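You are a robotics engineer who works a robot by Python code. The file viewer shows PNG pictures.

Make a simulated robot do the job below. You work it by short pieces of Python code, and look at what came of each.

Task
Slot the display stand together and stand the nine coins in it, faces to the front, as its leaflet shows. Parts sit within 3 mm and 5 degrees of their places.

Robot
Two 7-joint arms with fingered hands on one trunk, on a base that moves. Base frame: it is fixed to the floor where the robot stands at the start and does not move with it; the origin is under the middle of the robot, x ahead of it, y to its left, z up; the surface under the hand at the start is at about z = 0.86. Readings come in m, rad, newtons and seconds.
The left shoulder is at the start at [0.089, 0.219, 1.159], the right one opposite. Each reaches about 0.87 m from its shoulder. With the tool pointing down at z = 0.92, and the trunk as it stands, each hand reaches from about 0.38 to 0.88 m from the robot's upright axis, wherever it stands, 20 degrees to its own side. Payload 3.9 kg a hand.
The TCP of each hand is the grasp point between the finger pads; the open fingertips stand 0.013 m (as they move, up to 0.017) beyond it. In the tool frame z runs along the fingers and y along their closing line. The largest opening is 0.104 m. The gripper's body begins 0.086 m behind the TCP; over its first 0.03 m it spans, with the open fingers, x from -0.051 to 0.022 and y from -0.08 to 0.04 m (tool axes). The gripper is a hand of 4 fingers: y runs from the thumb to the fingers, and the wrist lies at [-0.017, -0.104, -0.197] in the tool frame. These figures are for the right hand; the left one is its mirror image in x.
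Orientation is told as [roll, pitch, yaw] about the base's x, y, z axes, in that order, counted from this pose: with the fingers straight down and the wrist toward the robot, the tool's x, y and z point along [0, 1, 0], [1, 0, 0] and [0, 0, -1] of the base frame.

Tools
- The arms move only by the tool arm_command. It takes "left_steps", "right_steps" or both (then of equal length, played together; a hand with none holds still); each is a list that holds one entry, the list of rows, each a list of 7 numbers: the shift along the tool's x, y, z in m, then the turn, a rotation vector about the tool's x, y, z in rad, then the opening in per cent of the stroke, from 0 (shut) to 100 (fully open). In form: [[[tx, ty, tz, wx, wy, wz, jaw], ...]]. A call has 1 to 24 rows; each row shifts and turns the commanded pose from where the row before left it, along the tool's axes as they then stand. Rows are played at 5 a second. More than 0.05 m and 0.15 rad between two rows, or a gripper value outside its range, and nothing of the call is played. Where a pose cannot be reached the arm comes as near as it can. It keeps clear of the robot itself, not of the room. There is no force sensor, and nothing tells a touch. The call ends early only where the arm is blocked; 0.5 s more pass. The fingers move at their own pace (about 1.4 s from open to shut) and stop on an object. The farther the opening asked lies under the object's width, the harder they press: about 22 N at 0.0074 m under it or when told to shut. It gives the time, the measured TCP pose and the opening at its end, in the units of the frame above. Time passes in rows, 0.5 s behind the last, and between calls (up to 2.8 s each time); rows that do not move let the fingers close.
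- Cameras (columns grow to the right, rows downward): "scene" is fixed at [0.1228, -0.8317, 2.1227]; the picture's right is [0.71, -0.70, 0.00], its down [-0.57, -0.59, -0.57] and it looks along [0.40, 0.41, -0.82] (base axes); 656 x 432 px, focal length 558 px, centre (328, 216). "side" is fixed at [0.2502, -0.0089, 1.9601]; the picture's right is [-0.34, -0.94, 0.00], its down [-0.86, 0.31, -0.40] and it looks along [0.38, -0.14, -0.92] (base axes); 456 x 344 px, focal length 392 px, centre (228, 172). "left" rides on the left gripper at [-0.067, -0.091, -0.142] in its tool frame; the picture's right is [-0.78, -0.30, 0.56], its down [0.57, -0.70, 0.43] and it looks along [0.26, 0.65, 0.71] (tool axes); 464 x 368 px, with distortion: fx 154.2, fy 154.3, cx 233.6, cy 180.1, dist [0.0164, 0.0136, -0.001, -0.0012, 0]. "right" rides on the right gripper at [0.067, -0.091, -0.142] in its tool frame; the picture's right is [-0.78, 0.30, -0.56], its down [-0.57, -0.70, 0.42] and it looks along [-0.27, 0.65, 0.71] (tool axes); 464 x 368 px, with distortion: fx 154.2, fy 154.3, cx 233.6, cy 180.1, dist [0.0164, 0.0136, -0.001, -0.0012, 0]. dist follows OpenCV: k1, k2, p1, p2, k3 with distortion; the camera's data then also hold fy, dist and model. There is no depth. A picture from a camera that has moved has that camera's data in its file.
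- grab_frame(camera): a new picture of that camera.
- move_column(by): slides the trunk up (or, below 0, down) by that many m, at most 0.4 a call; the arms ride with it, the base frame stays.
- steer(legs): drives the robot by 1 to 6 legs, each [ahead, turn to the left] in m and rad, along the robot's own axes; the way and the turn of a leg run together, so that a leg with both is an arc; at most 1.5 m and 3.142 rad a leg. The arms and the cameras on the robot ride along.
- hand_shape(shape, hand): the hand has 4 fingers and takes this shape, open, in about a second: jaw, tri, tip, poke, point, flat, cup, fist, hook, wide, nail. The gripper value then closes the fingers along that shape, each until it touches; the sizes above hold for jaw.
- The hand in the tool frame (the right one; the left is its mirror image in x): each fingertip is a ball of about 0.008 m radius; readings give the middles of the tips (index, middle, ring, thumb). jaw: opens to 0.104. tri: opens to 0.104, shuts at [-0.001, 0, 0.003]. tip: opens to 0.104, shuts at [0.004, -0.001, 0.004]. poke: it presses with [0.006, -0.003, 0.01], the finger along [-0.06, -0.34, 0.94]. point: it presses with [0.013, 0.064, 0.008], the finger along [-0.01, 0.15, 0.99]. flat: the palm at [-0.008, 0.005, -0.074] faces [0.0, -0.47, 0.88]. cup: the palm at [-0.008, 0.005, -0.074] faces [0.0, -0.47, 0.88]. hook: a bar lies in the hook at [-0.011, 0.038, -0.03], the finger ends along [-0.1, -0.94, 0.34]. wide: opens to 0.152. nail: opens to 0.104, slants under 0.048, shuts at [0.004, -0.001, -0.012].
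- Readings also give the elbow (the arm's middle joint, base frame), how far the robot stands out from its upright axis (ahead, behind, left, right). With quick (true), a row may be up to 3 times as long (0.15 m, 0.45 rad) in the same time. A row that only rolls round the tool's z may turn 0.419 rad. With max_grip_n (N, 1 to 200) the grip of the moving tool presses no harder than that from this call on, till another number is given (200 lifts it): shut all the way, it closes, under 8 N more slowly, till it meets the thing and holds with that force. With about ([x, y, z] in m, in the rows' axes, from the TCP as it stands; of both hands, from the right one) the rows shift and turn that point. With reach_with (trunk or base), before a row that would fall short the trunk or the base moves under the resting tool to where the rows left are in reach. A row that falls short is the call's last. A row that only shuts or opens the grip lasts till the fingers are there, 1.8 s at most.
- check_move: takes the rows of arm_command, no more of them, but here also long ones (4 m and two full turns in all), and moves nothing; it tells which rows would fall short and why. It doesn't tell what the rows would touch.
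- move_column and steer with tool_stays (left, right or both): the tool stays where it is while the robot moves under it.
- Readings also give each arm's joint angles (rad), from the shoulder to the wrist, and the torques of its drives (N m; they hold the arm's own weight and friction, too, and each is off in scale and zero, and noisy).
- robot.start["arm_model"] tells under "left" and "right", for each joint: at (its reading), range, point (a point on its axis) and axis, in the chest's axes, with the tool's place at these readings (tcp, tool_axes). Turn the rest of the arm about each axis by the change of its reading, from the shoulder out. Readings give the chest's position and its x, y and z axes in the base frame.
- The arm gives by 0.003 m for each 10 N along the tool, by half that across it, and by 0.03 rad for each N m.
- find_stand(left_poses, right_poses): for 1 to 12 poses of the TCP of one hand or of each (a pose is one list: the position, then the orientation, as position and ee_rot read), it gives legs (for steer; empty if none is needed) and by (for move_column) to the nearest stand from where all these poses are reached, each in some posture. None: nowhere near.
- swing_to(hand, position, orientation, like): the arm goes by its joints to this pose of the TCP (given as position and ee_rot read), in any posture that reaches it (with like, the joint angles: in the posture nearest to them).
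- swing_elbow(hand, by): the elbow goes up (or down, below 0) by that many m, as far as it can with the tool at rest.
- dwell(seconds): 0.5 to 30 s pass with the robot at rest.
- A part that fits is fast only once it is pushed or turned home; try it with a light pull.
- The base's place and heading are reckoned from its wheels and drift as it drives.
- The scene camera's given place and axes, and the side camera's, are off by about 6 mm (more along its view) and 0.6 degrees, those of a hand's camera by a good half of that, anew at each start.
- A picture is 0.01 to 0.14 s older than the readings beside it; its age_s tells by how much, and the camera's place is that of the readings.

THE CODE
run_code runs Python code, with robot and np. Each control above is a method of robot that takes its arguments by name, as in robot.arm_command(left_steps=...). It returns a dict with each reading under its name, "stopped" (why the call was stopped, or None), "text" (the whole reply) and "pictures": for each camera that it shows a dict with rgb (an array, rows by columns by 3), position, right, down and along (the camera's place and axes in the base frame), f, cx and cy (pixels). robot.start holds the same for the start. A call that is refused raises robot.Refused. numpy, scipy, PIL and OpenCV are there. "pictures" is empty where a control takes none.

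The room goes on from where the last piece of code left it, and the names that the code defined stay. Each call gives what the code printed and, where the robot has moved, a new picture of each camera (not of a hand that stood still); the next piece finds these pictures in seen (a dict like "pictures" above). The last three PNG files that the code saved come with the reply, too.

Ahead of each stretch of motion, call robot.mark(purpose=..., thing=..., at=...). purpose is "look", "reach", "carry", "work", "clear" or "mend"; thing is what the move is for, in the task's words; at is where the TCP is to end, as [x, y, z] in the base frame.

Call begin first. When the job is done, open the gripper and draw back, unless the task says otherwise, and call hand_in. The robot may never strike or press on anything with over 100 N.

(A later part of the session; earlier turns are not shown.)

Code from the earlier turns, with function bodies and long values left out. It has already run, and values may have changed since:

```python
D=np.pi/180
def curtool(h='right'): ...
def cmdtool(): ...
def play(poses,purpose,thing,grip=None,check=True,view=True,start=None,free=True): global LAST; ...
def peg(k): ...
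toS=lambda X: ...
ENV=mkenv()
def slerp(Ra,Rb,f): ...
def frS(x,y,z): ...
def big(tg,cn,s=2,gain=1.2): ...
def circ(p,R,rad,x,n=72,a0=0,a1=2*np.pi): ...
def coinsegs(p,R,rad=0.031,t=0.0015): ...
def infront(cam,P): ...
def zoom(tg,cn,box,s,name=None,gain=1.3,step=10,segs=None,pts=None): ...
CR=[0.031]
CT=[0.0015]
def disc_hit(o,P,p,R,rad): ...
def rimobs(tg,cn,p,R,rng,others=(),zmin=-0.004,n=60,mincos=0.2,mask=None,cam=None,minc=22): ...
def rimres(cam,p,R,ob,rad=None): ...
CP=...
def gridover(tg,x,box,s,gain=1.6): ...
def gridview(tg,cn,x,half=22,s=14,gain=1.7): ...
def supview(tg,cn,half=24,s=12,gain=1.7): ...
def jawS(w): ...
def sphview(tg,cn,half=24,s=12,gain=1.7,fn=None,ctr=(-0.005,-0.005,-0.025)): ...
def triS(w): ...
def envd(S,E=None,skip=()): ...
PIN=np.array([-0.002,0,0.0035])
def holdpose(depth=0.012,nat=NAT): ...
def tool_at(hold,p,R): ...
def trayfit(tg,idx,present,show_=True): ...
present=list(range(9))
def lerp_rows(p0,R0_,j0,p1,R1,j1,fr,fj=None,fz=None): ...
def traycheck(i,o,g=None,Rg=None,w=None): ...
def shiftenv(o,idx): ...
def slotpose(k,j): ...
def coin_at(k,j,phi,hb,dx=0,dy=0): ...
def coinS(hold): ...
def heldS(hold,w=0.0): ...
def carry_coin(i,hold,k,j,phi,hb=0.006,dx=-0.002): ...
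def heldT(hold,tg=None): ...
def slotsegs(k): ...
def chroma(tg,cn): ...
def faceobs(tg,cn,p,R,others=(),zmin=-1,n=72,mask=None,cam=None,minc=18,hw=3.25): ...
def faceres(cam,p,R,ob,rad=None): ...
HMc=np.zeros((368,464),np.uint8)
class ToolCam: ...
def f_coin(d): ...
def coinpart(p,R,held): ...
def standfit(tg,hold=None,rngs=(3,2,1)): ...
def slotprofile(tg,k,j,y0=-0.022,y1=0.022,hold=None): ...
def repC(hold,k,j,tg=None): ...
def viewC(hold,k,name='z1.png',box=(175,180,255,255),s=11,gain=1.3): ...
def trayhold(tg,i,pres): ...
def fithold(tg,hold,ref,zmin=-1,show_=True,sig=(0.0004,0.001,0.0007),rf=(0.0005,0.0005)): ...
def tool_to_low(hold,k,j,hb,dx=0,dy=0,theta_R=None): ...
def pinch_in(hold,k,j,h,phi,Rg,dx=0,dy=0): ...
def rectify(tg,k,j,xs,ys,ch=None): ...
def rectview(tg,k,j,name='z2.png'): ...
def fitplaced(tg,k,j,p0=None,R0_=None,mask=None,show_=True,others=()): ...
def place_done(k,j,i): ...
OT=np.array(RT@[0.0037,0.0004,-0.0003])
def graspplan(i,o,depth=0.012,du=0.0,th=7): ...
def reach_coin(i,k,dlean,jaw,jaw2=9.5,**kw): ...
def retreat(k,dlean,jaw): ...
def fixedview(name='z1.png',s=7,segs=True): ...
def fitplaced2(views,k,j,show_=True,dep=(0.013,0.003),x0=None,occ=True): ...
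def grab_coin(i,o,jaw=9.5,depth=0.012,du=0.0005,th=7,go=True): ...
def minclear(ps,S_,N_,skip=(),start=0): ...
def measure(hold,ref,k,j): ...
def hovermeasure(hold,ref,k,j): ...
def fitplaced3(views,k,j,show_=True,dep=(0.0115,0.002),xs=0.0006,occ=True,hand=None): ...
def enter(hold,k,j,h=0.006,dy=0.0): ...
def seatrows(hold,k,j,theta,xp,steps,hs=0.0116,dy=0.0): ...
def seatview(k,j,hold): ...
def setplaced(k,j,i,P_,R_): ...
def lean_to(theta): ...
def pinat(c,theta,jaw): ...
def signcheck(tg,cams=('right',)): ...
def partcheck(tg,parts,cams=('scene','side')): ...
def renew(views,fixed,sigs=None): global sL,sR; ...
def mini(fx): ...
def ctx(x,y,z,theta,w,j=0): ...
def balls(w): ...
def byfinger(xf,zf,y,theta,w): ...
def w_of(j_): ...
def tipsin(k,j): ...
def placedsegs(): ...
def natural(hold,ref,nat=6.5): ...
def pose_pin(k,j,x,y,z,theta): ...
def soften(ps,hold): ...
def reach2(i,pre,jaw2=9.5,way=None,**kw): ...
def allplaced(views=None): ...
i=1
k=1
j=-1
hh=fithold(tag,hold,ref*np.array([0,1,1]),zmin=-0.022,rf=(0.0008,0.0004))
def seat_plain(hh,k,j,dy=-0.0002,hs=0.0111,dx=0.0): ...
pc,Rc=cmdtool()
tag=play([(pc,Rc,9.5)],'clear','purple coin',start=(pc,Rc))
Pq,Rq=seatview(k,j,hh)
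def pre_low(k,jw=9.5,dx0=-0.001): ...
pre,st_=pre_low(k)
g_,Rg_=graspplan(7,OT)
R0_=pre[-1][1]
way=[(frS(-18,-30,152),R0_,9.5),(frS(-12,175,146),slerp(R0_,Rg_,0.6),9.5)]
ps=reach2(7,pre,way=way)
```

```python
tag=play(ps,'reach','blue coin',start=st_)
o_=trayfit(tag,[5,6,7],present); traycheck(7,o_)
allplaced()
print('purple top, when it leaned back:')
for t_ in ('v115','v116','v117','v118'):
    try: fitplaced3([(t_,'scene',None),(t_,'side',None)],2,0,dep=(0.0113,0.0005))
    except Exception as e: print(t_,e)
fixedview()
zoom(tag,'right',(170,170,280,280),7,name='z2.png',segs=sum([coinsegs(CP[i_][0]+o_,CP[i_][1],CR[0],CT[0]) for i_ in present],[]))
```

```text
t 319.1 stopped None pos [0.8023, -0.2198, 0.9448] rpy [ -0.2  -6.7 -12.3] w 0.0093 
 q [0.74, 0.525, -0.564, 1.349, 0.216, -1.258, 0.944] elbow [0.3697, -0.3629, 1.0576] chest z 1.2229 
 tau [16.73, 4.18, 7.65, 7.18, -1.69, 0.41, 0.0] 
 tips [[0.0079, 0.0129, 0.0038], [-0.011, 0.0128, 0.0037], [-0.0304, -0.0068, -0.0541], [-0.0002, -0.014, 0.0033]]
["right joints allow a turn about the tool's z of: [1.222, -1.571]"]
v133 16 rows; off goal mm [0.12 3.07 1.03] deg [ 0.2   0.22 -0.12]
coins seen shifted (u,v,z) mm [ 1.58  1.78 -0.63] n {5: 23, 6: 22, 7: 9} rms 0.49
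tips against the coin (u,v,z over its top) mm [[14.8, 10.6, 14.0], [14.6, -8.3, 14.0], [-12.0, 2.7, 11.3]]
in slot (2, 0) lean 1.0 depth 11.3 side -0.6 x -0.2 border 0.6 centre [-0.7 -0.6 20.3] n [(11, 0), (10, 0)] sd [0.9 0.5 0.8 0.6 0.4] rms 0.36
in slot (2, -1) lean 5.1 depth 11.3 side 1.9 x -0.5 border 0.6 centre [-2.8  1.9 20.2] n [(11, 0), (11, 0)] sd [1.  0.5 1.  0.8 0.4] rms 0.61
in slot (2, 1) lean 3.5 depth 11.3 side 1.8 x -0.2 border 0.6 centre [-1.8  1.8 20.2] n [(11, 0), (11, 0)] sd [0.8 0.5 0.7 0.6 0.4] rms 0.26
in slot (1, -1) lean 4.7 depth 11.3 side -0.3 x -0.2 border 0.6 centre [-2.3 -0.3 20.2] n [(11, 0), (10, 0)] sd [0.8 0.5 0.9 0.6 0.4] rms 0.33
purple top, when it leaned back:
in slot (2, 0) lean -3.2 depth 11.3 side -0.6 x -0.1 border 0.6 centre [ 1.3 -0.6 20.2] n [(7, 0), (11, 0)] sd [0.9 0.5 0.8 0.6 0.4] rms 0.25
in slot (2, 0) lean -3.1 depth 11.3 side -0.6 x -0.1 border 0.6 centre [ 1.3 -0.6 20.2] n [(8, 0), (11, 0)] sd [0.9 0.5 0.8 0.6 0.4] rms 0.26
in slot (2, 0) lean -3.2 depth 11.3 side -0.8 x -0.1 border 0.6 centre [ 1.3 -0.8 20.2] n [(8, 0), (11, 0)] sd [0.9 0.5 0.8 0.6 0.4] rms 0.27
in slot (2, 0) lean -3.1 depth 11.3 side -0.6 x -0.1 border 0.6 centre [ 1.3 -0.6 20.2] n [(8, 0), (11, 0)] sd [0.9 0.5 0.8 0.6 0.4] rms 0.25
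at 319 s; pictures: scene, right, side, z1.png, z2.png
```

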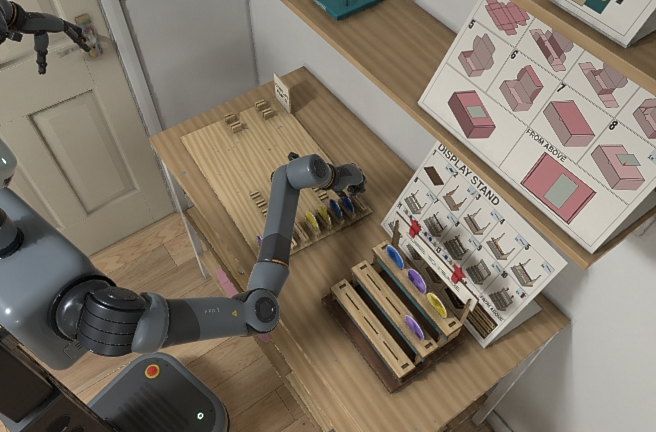

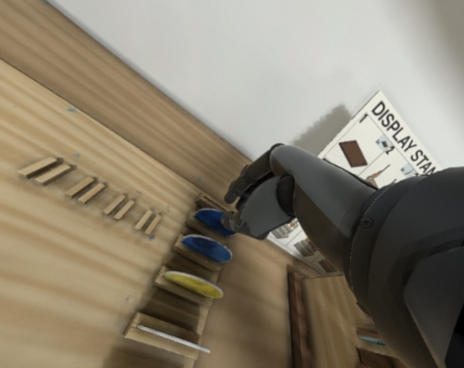

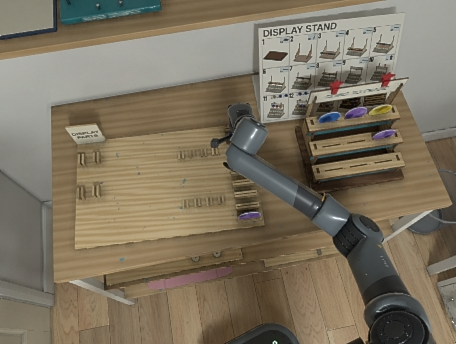

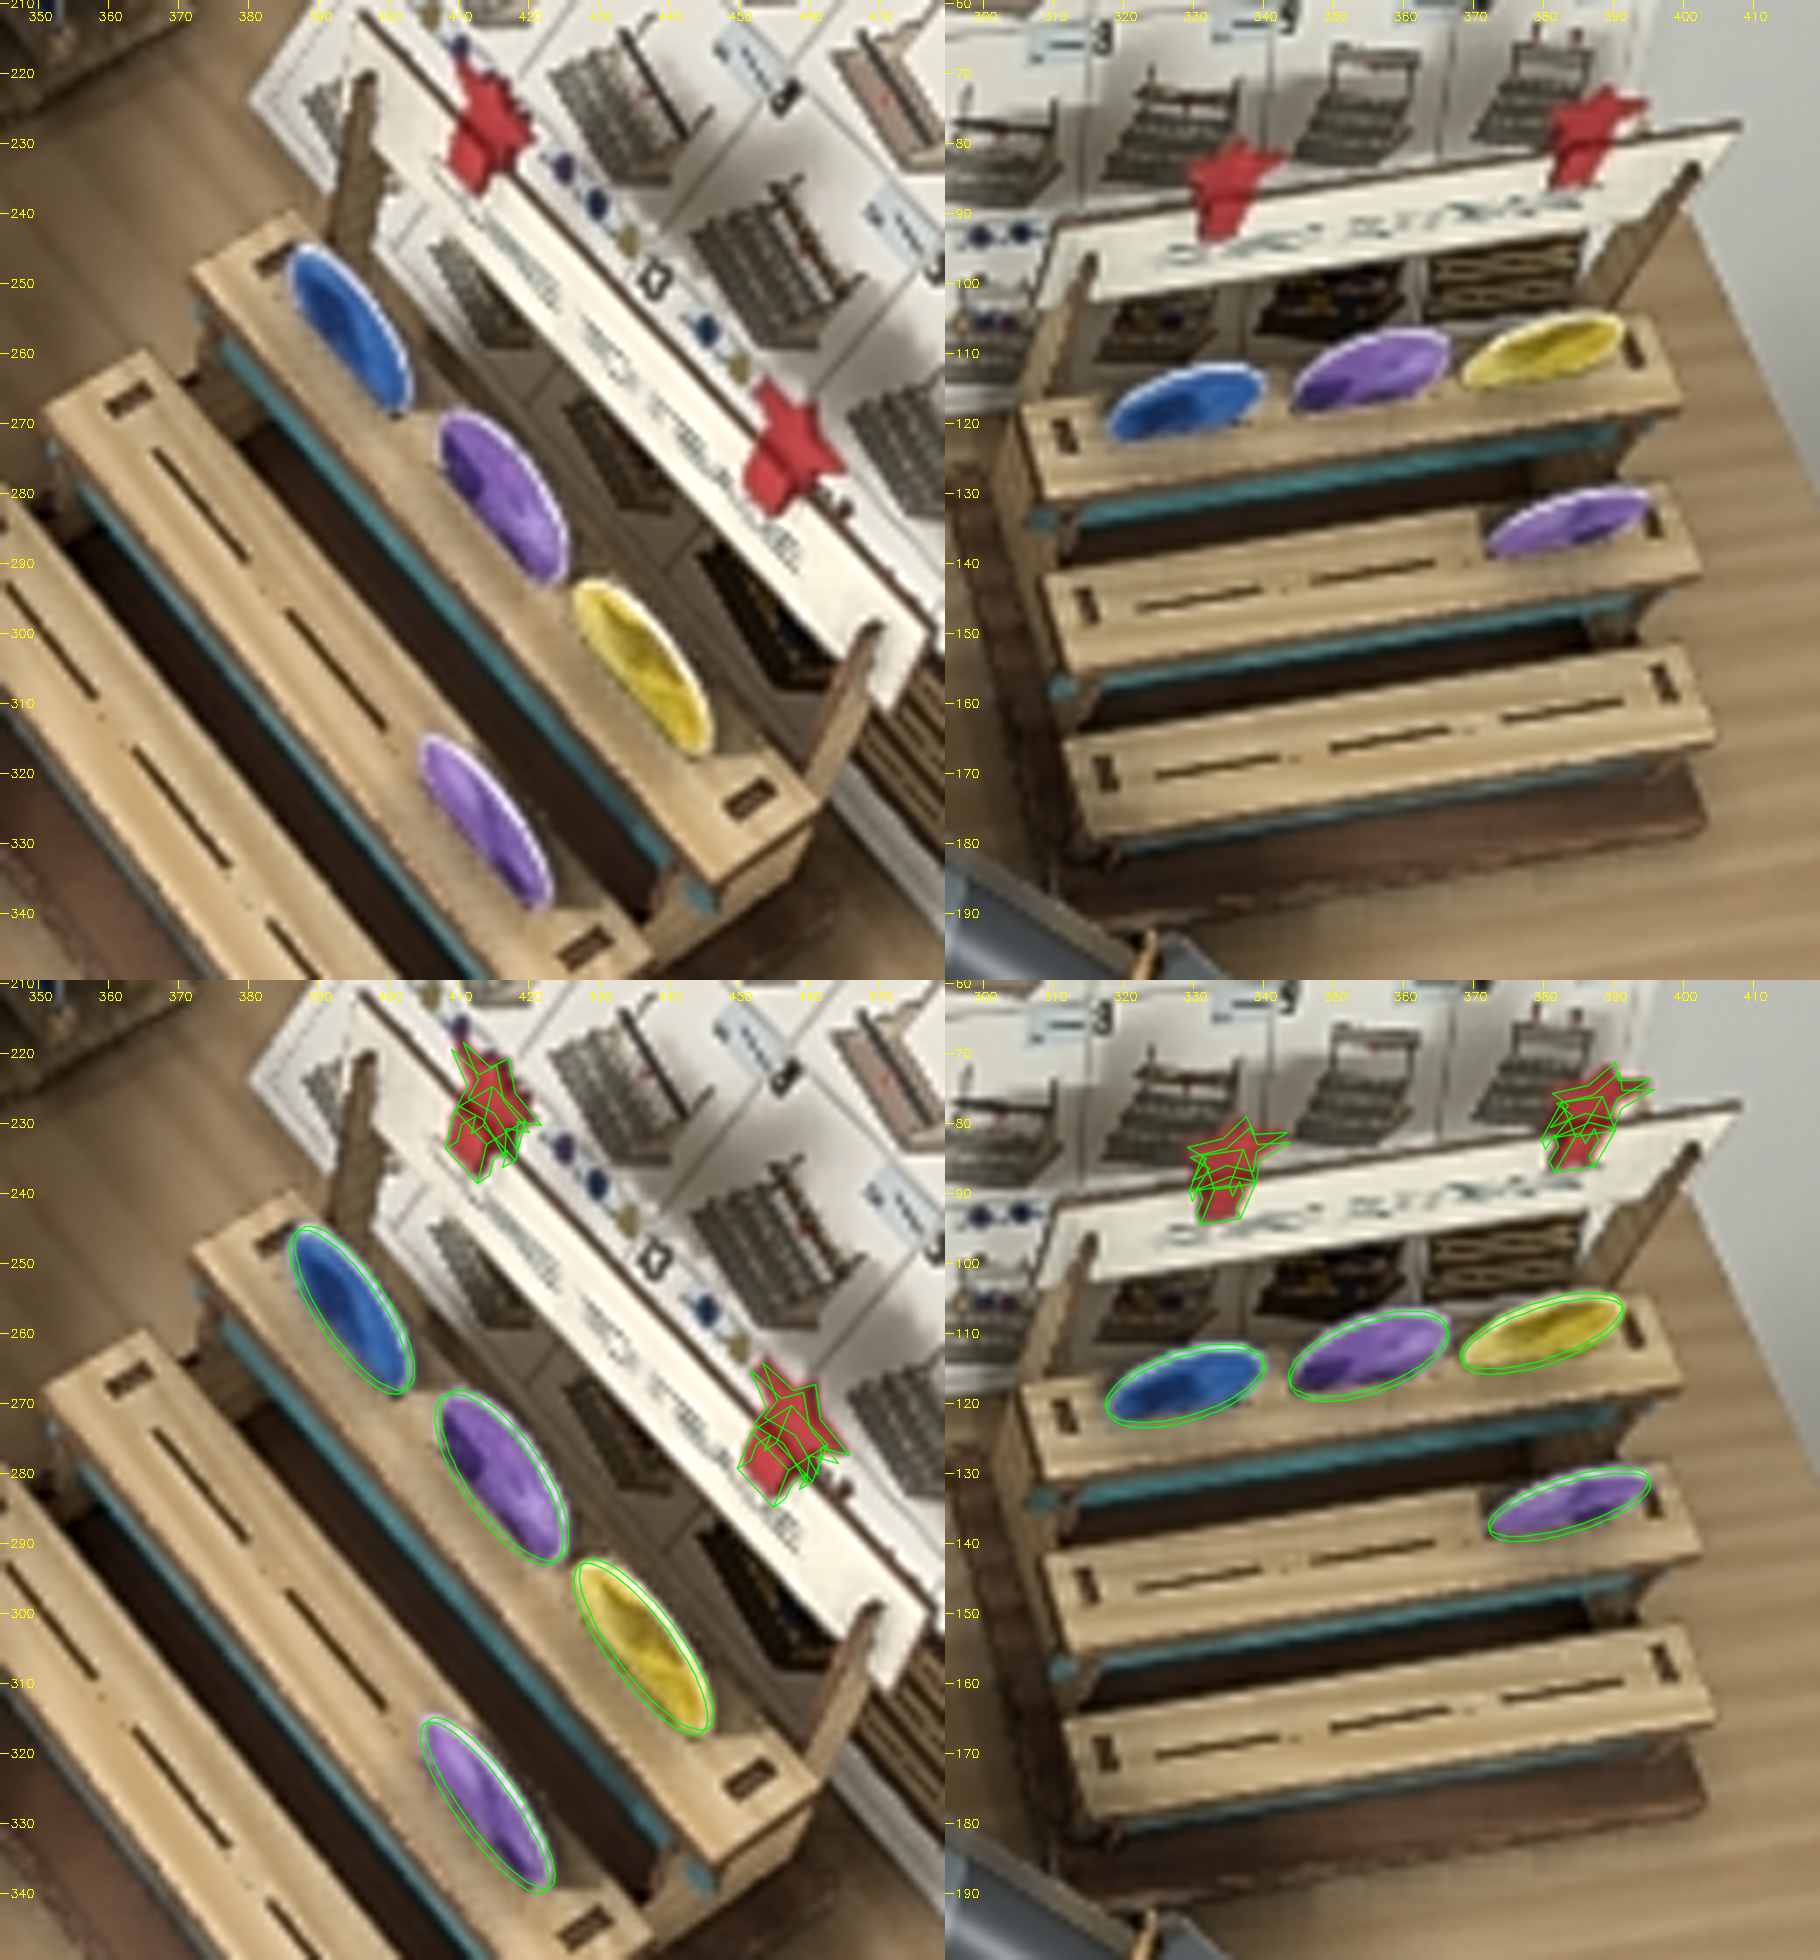

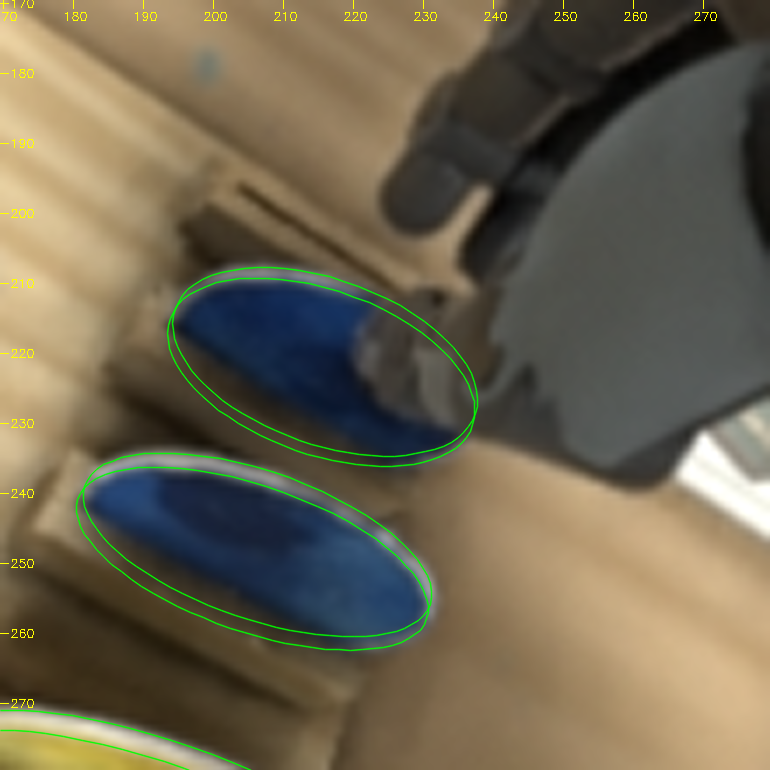

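```python
i=7;k=1;j=0
tag=grab_coin(i,o_)
present.remove(i); ENV.pop('coin%d'%i); h0=trayhold(tag,i,present); ref=(PIN-h0[0])@h0[1]
zoom(tag,'right',(170,170,280,280),7,name='z2.png',segs=coinsegs(*heldT(h0),CR[0],CT[0]))
hn=natural(h0,ref*np.array([0,1,1]))
ps,st_=carry_coin(i,hn,k,j,1.0,hb=0.004,dx=0.0)
for q_ in ps: print(np.round(toS(q_[0])*1000,1),round(np.arcsin(q_[1][2,1])/D,1))
minclear(ps,*heldS(hn),start=3)
minclear(ps[:-2],*heldS(hn),start=3)
```

```text
move [ -1.4  -0.8 -24.7] clear: thumb-coin6 2; thumb-holders 13; index-holders 15
t 321.2 stopped None pos [0.8031, -0.2221, 0.9186] rpy [ -0.2  -7.2 -11.9] w 0.0 
 q [0.71, 0.515, -0.581, 1.319, 0.185, -1.197, 0.956] elbow [0.3625, -0.3596, 1.0488] chest z 1.2229 
 tau [16.53, 3.75, 7.18, 6.56, -1.86, 0.38, 0.12] 
 tips [[0.0066, 0.0058, 0.0035], [-0.0112, 0.0055, 0.0036], [-0.0295, -0.0066, -0.0569], [0.0, -0.0084, 0.0019]]
["right joints allow a turn about the tool's z of: [1.222, -1.571]"]
v134 5 rows; off goal mm [ 1.04  0.   -1.03] deg [-0.19  0.02  0.38]
coins seen shifted (u,v,z) mm [ 2.07  1.9  -1.15] n {4: 20, 5: 23, 6: 10} rms 0.97
in tray: hold [-1.4 -3.3 21.6] pitch 10.0 yaw 0.0 PIN in coin: depth 13.2 side -0.6 off 0.1 tips mid [-1.2 -1.4  2.7] n 19 moved [ 0.3 -0.2  0.   3.1 -0. ]
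[102.3 330.5  48.9] 7.2
[102.3 330.5  60. ] 7.2
[101.8 330.   86.6] 7.2
[ 86.7 313.8 112.1] 7.2
[ 55.2 279.9 123.4] 7.3
[ 23.5 245.9 134.5] 7.3
[ -5.7 210.9 144.7] 7.4
[-22.2 170.8 150. ] 7.4
[-25.3 125.3 150.3] 7.5
[-22.9  77.6 148.5] 7.5
[-19.9  35.1 145.6] 7.5
[-13.7  10.6 137.1] 7.5
[-10.6   0.8 132.8] 7.5
margin 0.37; COIN-shelf1 4@12; COIN-placed1-1 14@12; middle-placed20 20@12
margin 0.37; COIN-shelf1 17@10
at 321 s; pictures: scene, right, side, z2.png
```

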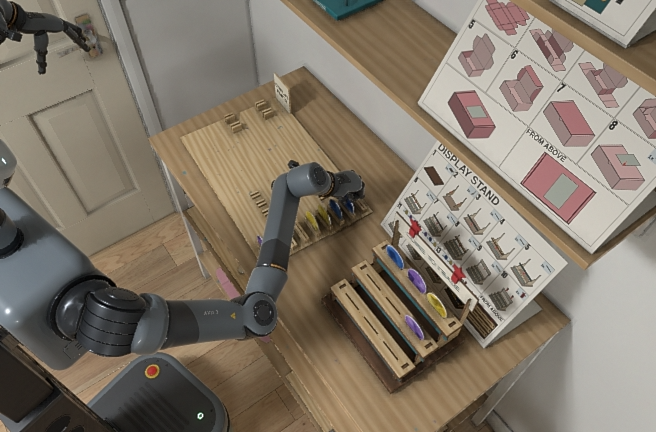

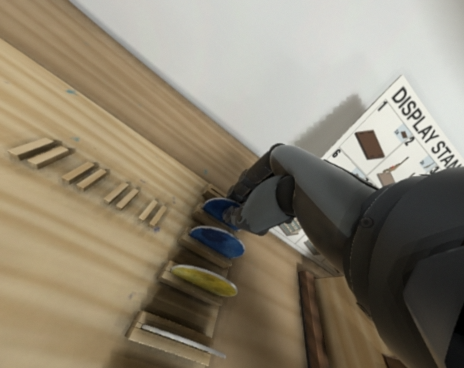

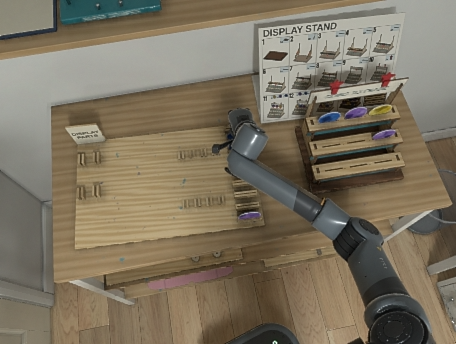

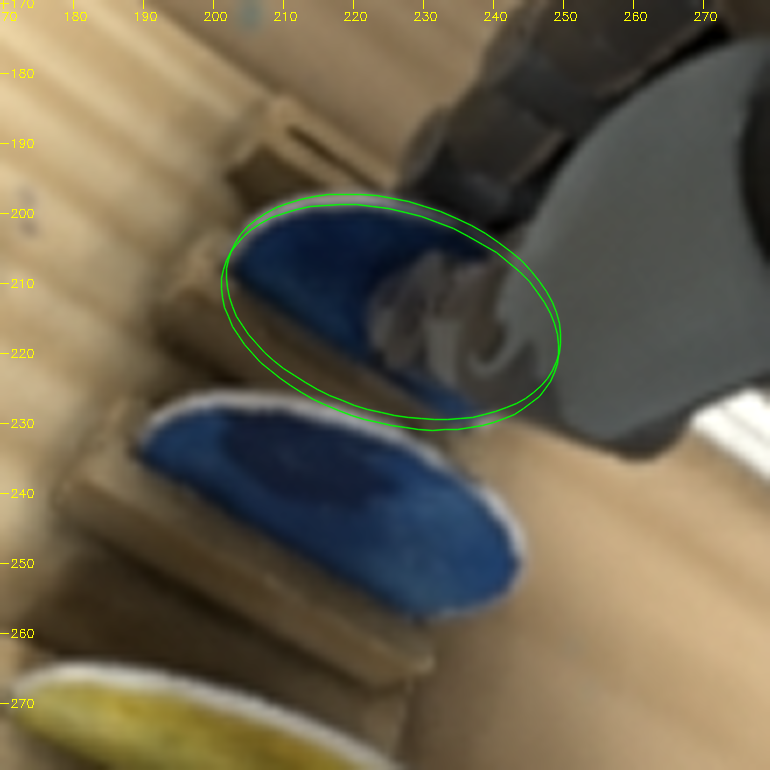

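```python
tag=play(ps,'carry','blue coin',start=st_)
hold=hovermeasure(hn,ref*np.array([0,1,1]),k,j)
for kk,jj in ((2,1),(1,-1)): fitplaced3([(tag,'right',HMc)],kk,jj,dep=(0.011,0.0005))
```

```text
t 324.3 stopped None pos [0.6354, -0.5263, 1.0114] rpy [-0.1 -7.2 -9.7] w 0.0 
 q [-0.024, 0.922, 0.278, 1.939, 0.696, -1.271, 0.403] elbow [0.1836, -0.5179, 1.0556] chest z 1.2229 
 tau [8.51, 9.16, 8.71, 5.69, -1.49, 0.59, 0.03] 
 tips [[0.0066, 0.0058, 0.0035], [-0.0112, 0.0055, 0.0036], [-0.0295, -0.0051, -0.0643], [0.0002, -0.0074, 0.0022]]
["right joints allow a turn about the tool's z of: [1.396, -3.316]"]
v135 13 rows; off goal mm [1.44 0.26 0.95] deg [0.05 0.34 0.07]
hold [-1.8 -1.9 21.1] pitch 6.9 yaw -0.1 depth 13.8 side -0.2 off -0.2 border 0.44 n 19 49 rms 0.26 sd [0.4 0.3 0.6 0.5 0.8 0.4]
d_v135right [-0.61 -0.62 -0.65 -1.91 -0.46 -2.15] sd [0.04 0.05 0.04 0.64 0.39 0.26]
lowest point in slot frame [-0.4  -1.07  5.24] x at mouth -0.36 lean 0.5 yaw -0.1
slit [[0.24, 3.88, 11.0], [0.2, 3.47, 23.0]]
in slot (2, 1) lean 3.8 depth 10.7 side 2.1 x 0.3 border 0.6 centre [-1.4  2.1 20.8] n [(18, 47)] sd [0.9 0.5 0.2 0.6 0.2] rms 0.52
in slot (1, -1) lean 4.2 depth 11.1 side -1.2 x 0.3 border 0.5 centre [-1.6 -1.2 20.4] n [(14, 33)] sd [0.6 0.5 0.6 0.6 0.2] rms 0.68
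at 324 s; pictures: scene, right, side, z1.png, z2.png
```

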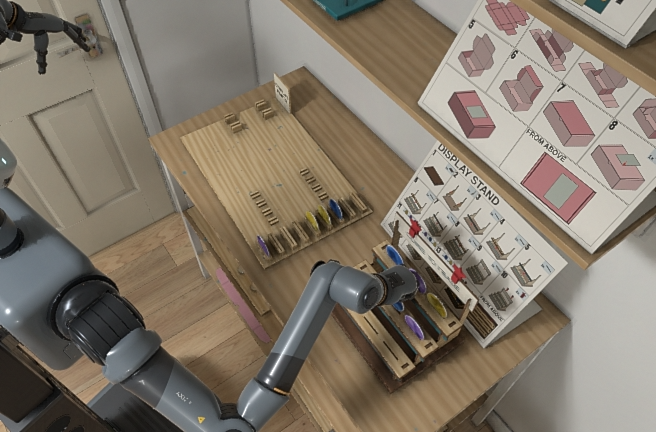

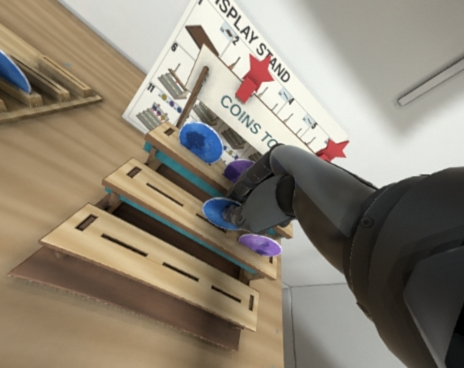

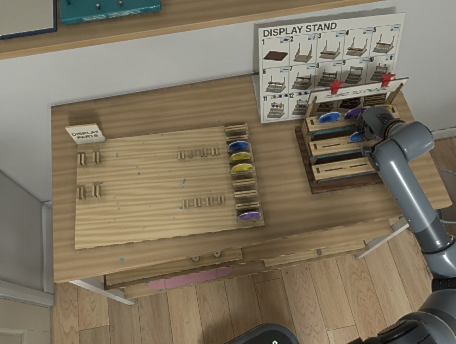

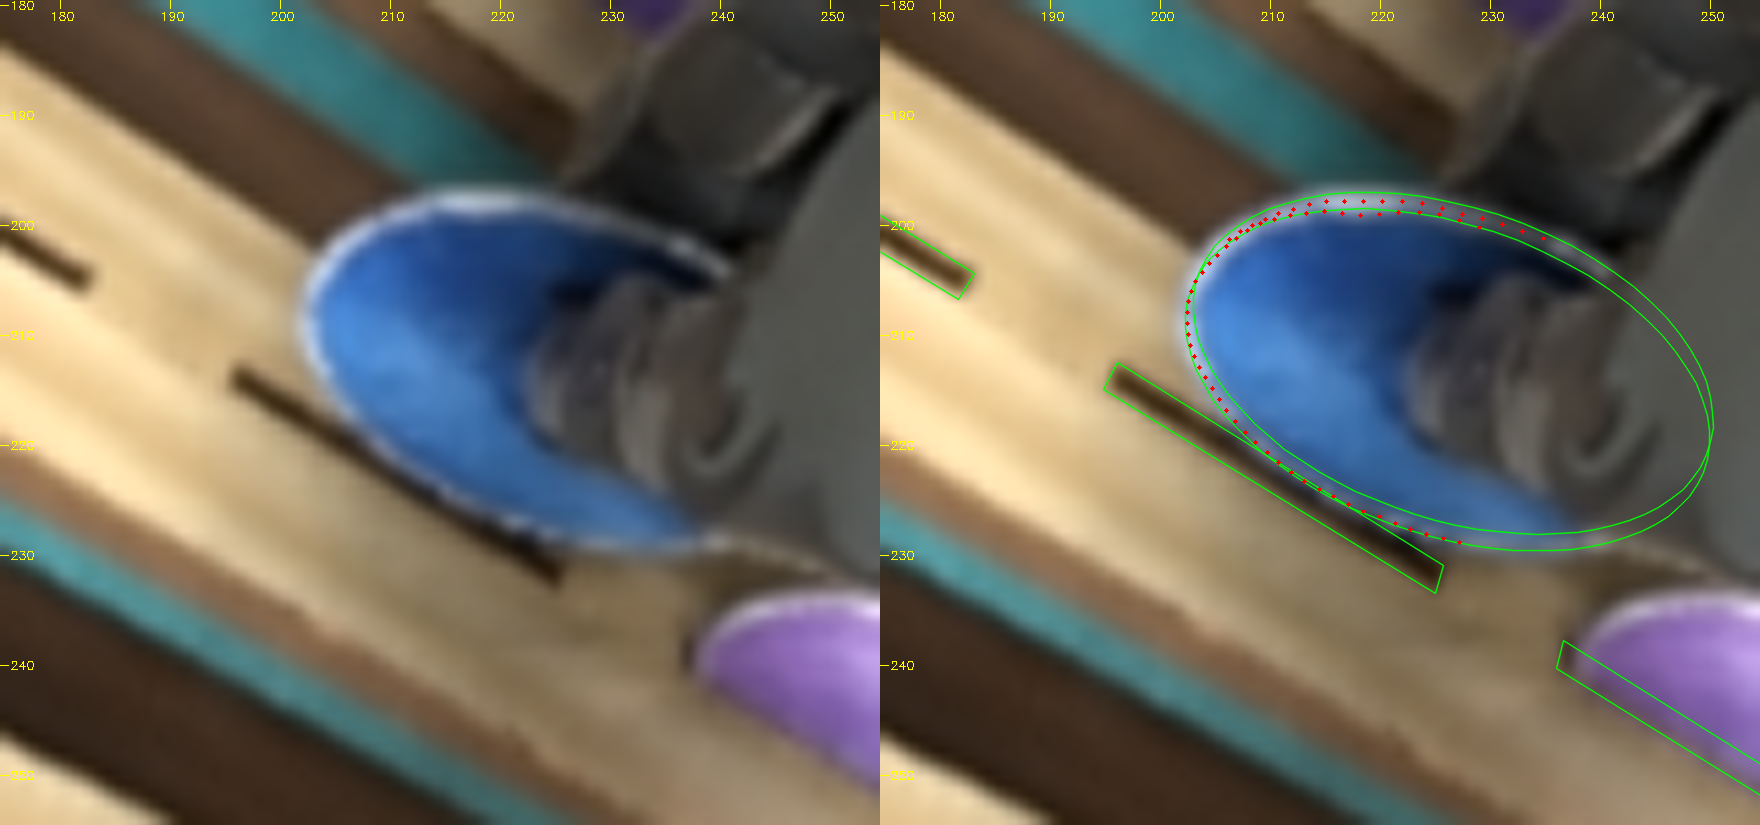

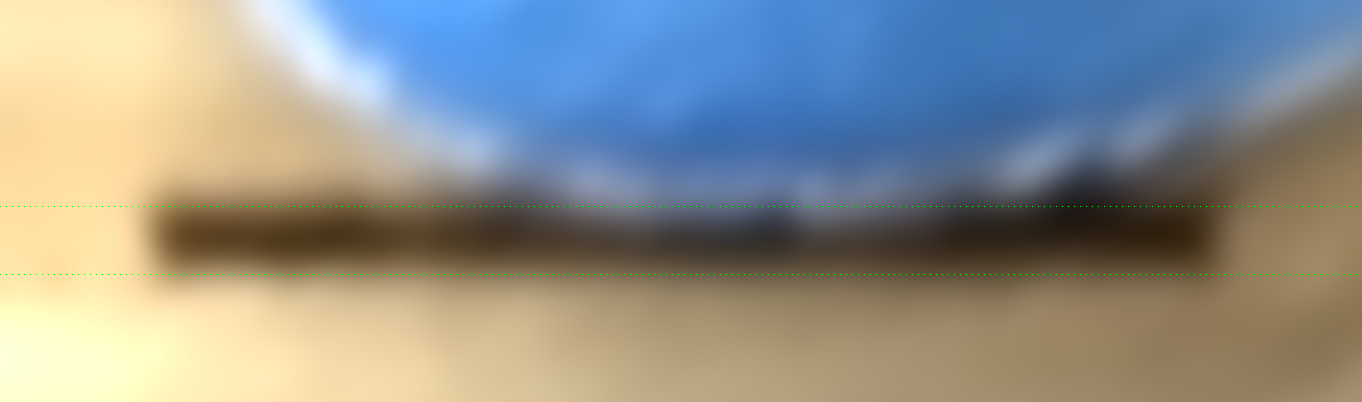

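```python
BX=0.00115
ps,so=enter(hold,k,j,h=0.005)
tag=play(ps,'carry','blue coin')
standfit(tag,hold)
hh=fithold(tag,hold,ref*np.array([0,1,1]),zmin=-0.022,rf=(0.0008,0.0004)); repC(hh,k,j); viewC(hh,k); rectview(tag,k,j)
print(tipsin(k,j))
```

```text
lowest point in slot frame [-0.4  -1.07  5.24] x at mouth -0.36 lean 0.5 yaw -0.1
slit 0.22 [[1.5, 0.9, -2.1], [1.8, 1.1, -4.2], [1.8, 1.1, -7.2], [1.8, 1.1, -10.2]]
t 325.4 stopped None pos [0.6359, -0.5255, 1.0012] rpy [-0.1 -7.2 -9.9] w 0.0 
 q [-0.028, 0.909, 0.26, 1.929, 0.679, -1.25, 0.403] elbow [0.1833, -0.5152, 1.0526] chest z 1.2228 
 tau [7.85, 8.01, 9.08, 5.74, -1.5, 0.64, 0.03] 
 tips [[0.0066, 0.0058, 0.0035], [-0.0112, 0.0055, 0.0036], [-0.0295, -0.0051, -0.0643], [0.0002, -0.0074, 0.0022]]
["right joints allow a turn about the tool's z of: [1.396, -3.316]"]
v136 4 rows; off goal mm [2.35 2.7  0.85] deg [ 0.01  0.22 -0.08]
d_v136right [-2.06 -1.12 -0.36 -2.3  -1.25 -1.09] sd [0.03 0.04 0.04 0.58 0.35 0.24]
hold [-1.7 -2.3 21.4] pitch 7.9 yaw -0.6 depth 13.6 side -0.2 off -0.1 border 0.53 n 19 27 rms 0.25 sd [0.6 0.4 0.6 1.3 1.5 0.4]
lowest point in slot frame [ 0.35  0.48 -5.14] x at mouth 0.40 lean -0.6 yaw -0.7
[[6.5, 8.8, 45.1], [6.2, -9.0, 45.0], [-6.8, 2.5, 44.8]]
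at 325 s; pictures: scene, right, side, z1.png, z2.png
```

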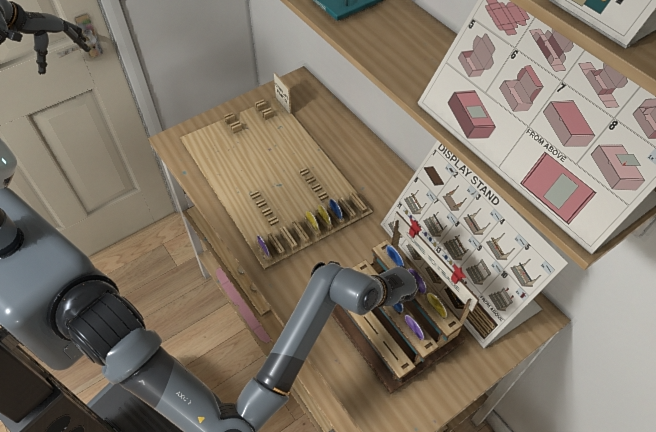

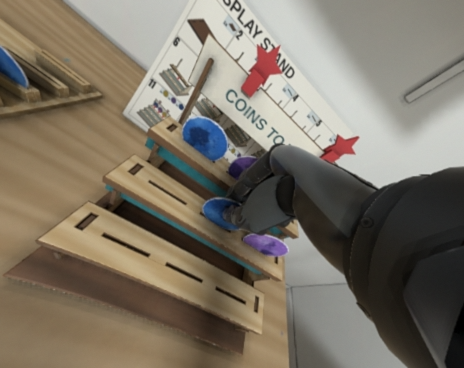

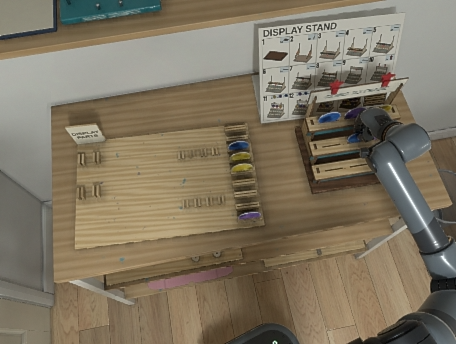

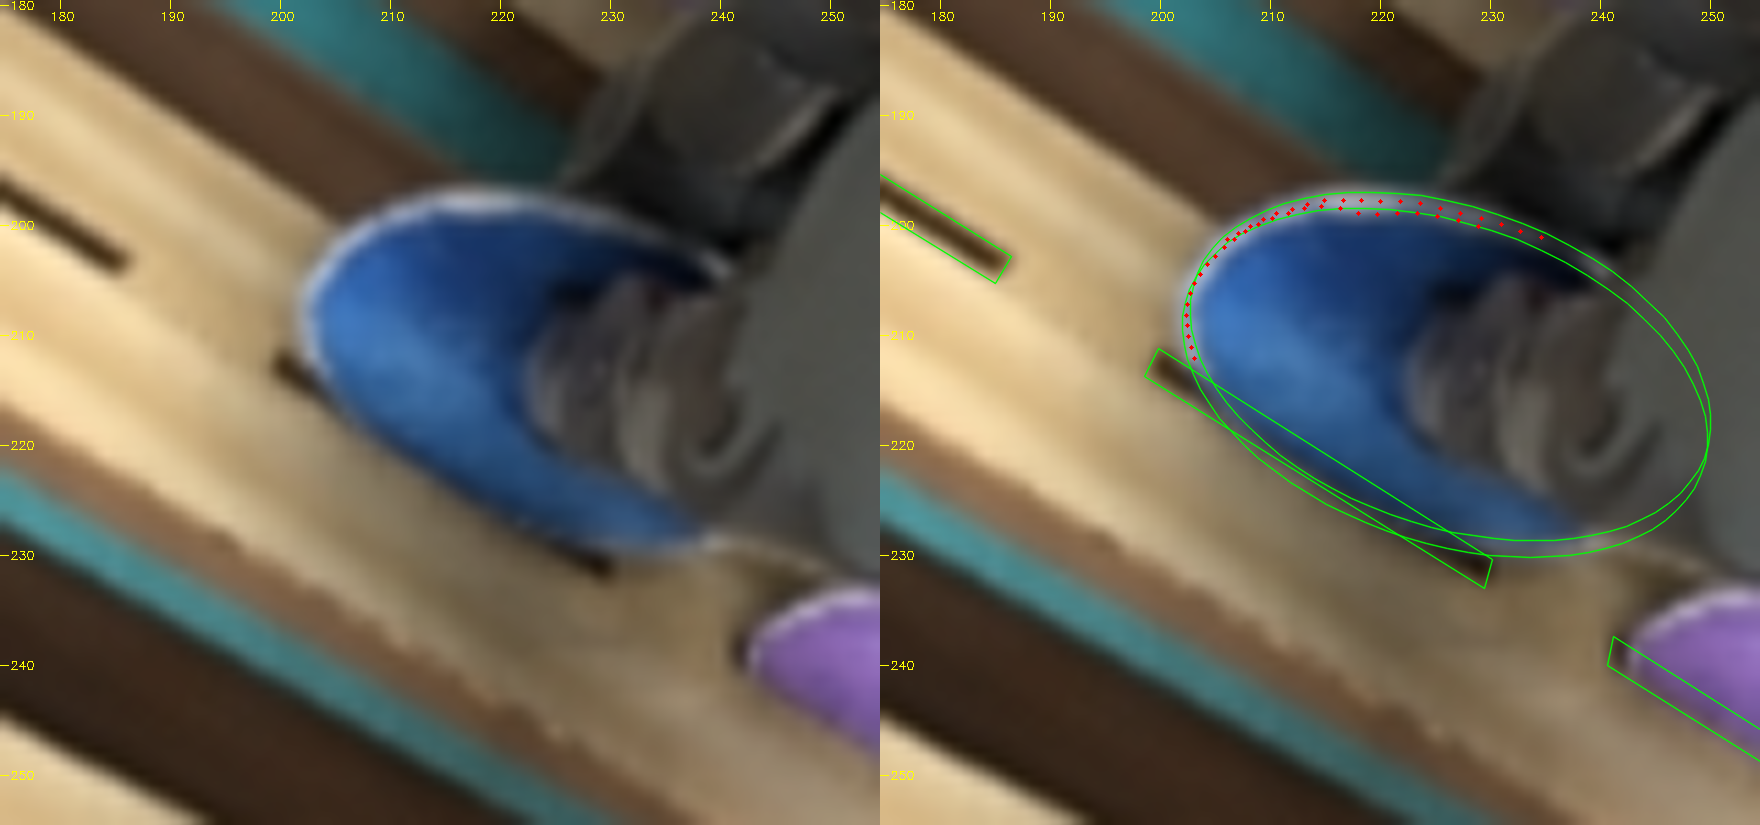

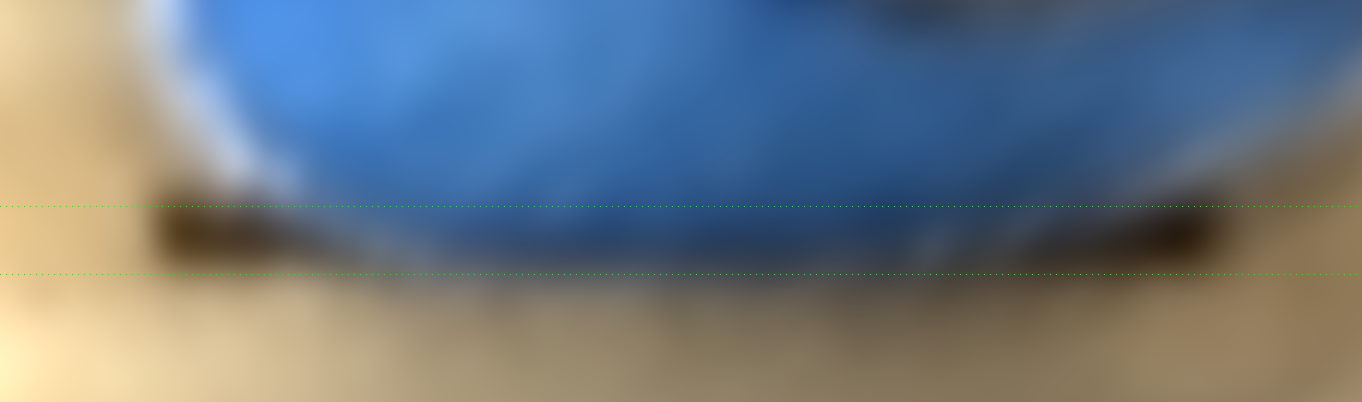

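```python
ps=seat_plain(hold,k,j,dy=0.0,hs=0.0110,dx=-0.0006)
tag=play(ps,'carry','blue coin',grip=6)
Pq,Rq=seatview(k,j,hold); repC(hold,k,j)
```

```text
lowest point in slot frame [ 1.29  0.39 -4.87] x at mouth 1.25 lean 0.4 yaw -0.2
move [-0.6  -0.39 -6.13]
t 326.2 stopped None pos [0.6364, -0.5269, 0.9932] rpy [-0.2 -7.2 -9.9] w 0.0 
 q [-0.035, 0.901, 0.255, 1.923, 0.67, -1.237, 0.401] elbow [0.1762, -0.5132, 1.0471] chest z 1.2229 
 tau [7.59, 8.36, 8.22, 5.59, -1.41, 0.45, 0.07] 
 tips [[0.0066, 0.0058, 0.0035], [-0.0108, 0.0075, 0.004], [-0.0305, -0.0034, -0.0643], [-0.0013, -0.0079, 0.0021]]
["right joints allow a turn about the tool's z of: [1.396, -3.316]"]
v137 2 rows; off goal mm [ 2.66  1.09 -1.13] deg [0.1  0.14 0.11]
d_v137right [-1.47 -1.22 -1.93 -2.49 -0.76 -1.92] sd [0.03 0.03 0.04 0.52 0.32 0.23]
pinch in slot frame [ 0.36 -0.67 37.99]
in slot (1, 0) lean -0.1 depth 11.0 side -0.4 x -0.0 border 0.1 centre [ 0.  -0.4 20.6] n [(16, 18)] sd [0.8 0.6 0.3 0.6 0.3] rms 0.30
tips across the slot [[6.1, 7.9, 38.7], [7.9, -9.5, 38.5], [-7.7, 0.0, 38.4]]
lowest point in slot frame [  0.94  -0.5  -11.31] x at mouth 0.85 lean 0.5 yaw -0.2
at 326 s; pictures: scene, right, side, z1.png, z2.png
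```

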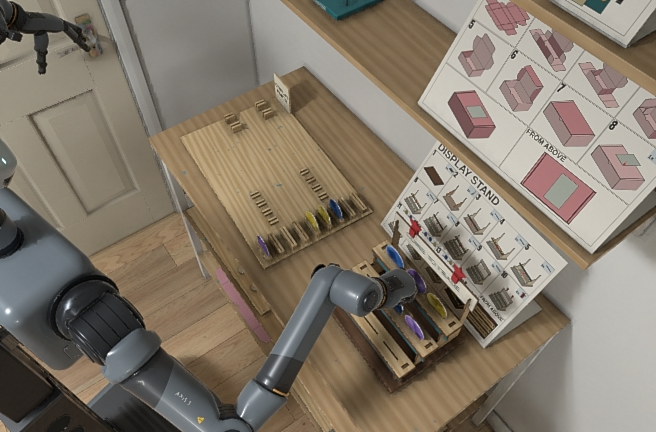

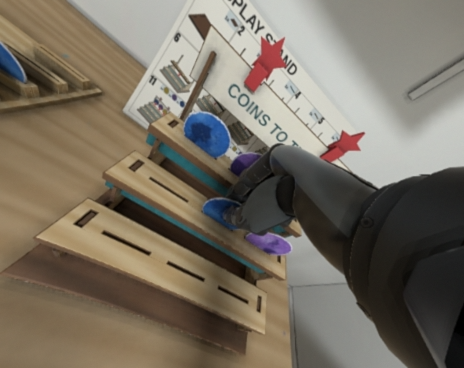

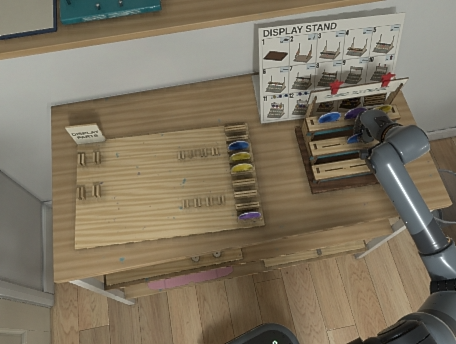

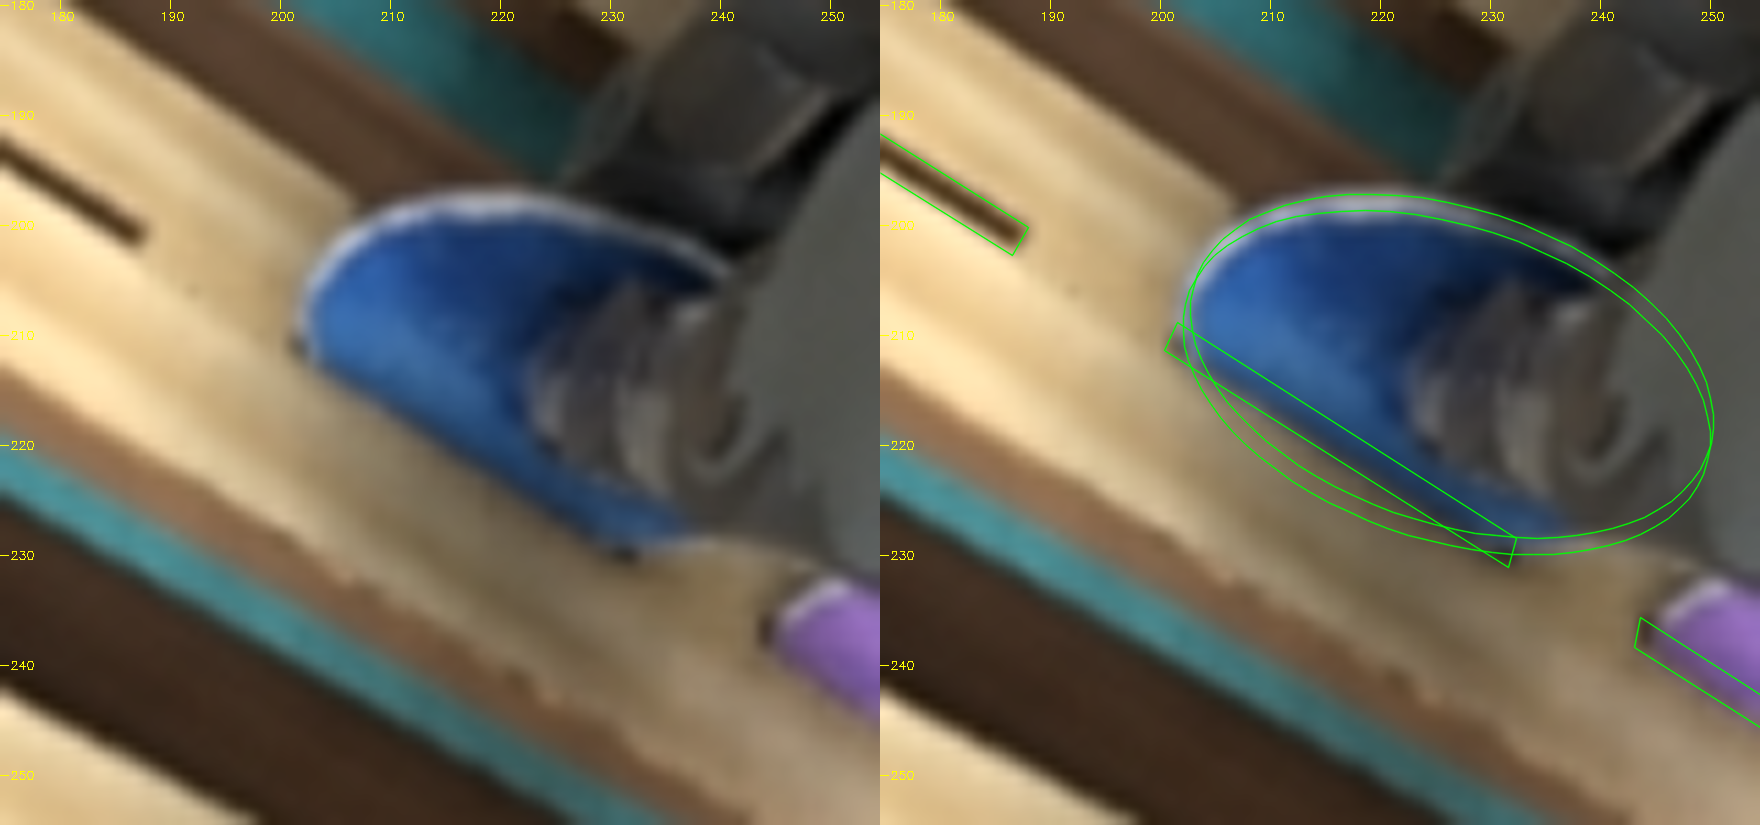

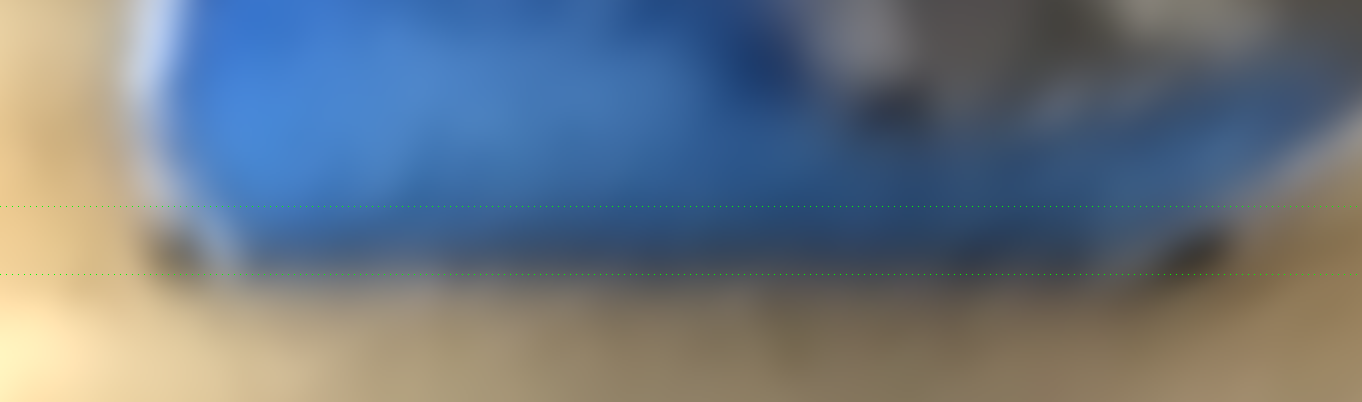

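```python
pc,Rc=cmdtool()
tag=play([(pc,Rc,9.5)],'clear','blue coin',start=(pc,Rc))
Pq,Rq=seatview(k,j,hold)
```

```text
t 327.7 stopped None pos [0.6365, -0.5268, 0.9932] rpy [-0.2 -7.2 -9.9] w 0.0103 
 q [-0.035, 0.901, 0.255, 1.923, 0.67, -1.237, 0.401] elbow [0.1762, -0.5132, 1.0471] chest z 1.2229 
 tau [8.08, 8.18, 8.84, 6.0, -1.39, 0.53, 0.03] 
 tips [[0.0081, 0.0125, 0.0041], [-0.0115, 0.0128, 0.0045], [-0.03, -0.0069, -0.0554], [0.0003, -0.0129, 0.0028]]
["right joints allow a turn about the tool's z of: [1.396, -3.316]"]
v138 1 rows; off goal mm [ 2.45  1.05 -0.68] deg [ 0.04  0.38 -0.05]
d_v138right [-1.45 -1.2  -1.97 -2.58 -0.67 -1.92] sd [0.03 0.04 0.04 0.53 0.32 0.23]
pinch in slot frame [ 0.39 -0.62 38.02]
in slot (1, 0) lean -0.0 depth 11.0 side 0.5 x 0.1 border 0.2 centre [ 0.1  0.5 20.6] n [(17, 18)] sd [0.8 0.6 0.3 0.6 0.3] rms 0.31
tips across the slot [[12.9, 9.5, 39.0], [13.2, -10.1, 38.7], [-12.5, 1.7, 37.1]]
at 328 s; pictures: scene, right, side, z1.png, z2.png
```

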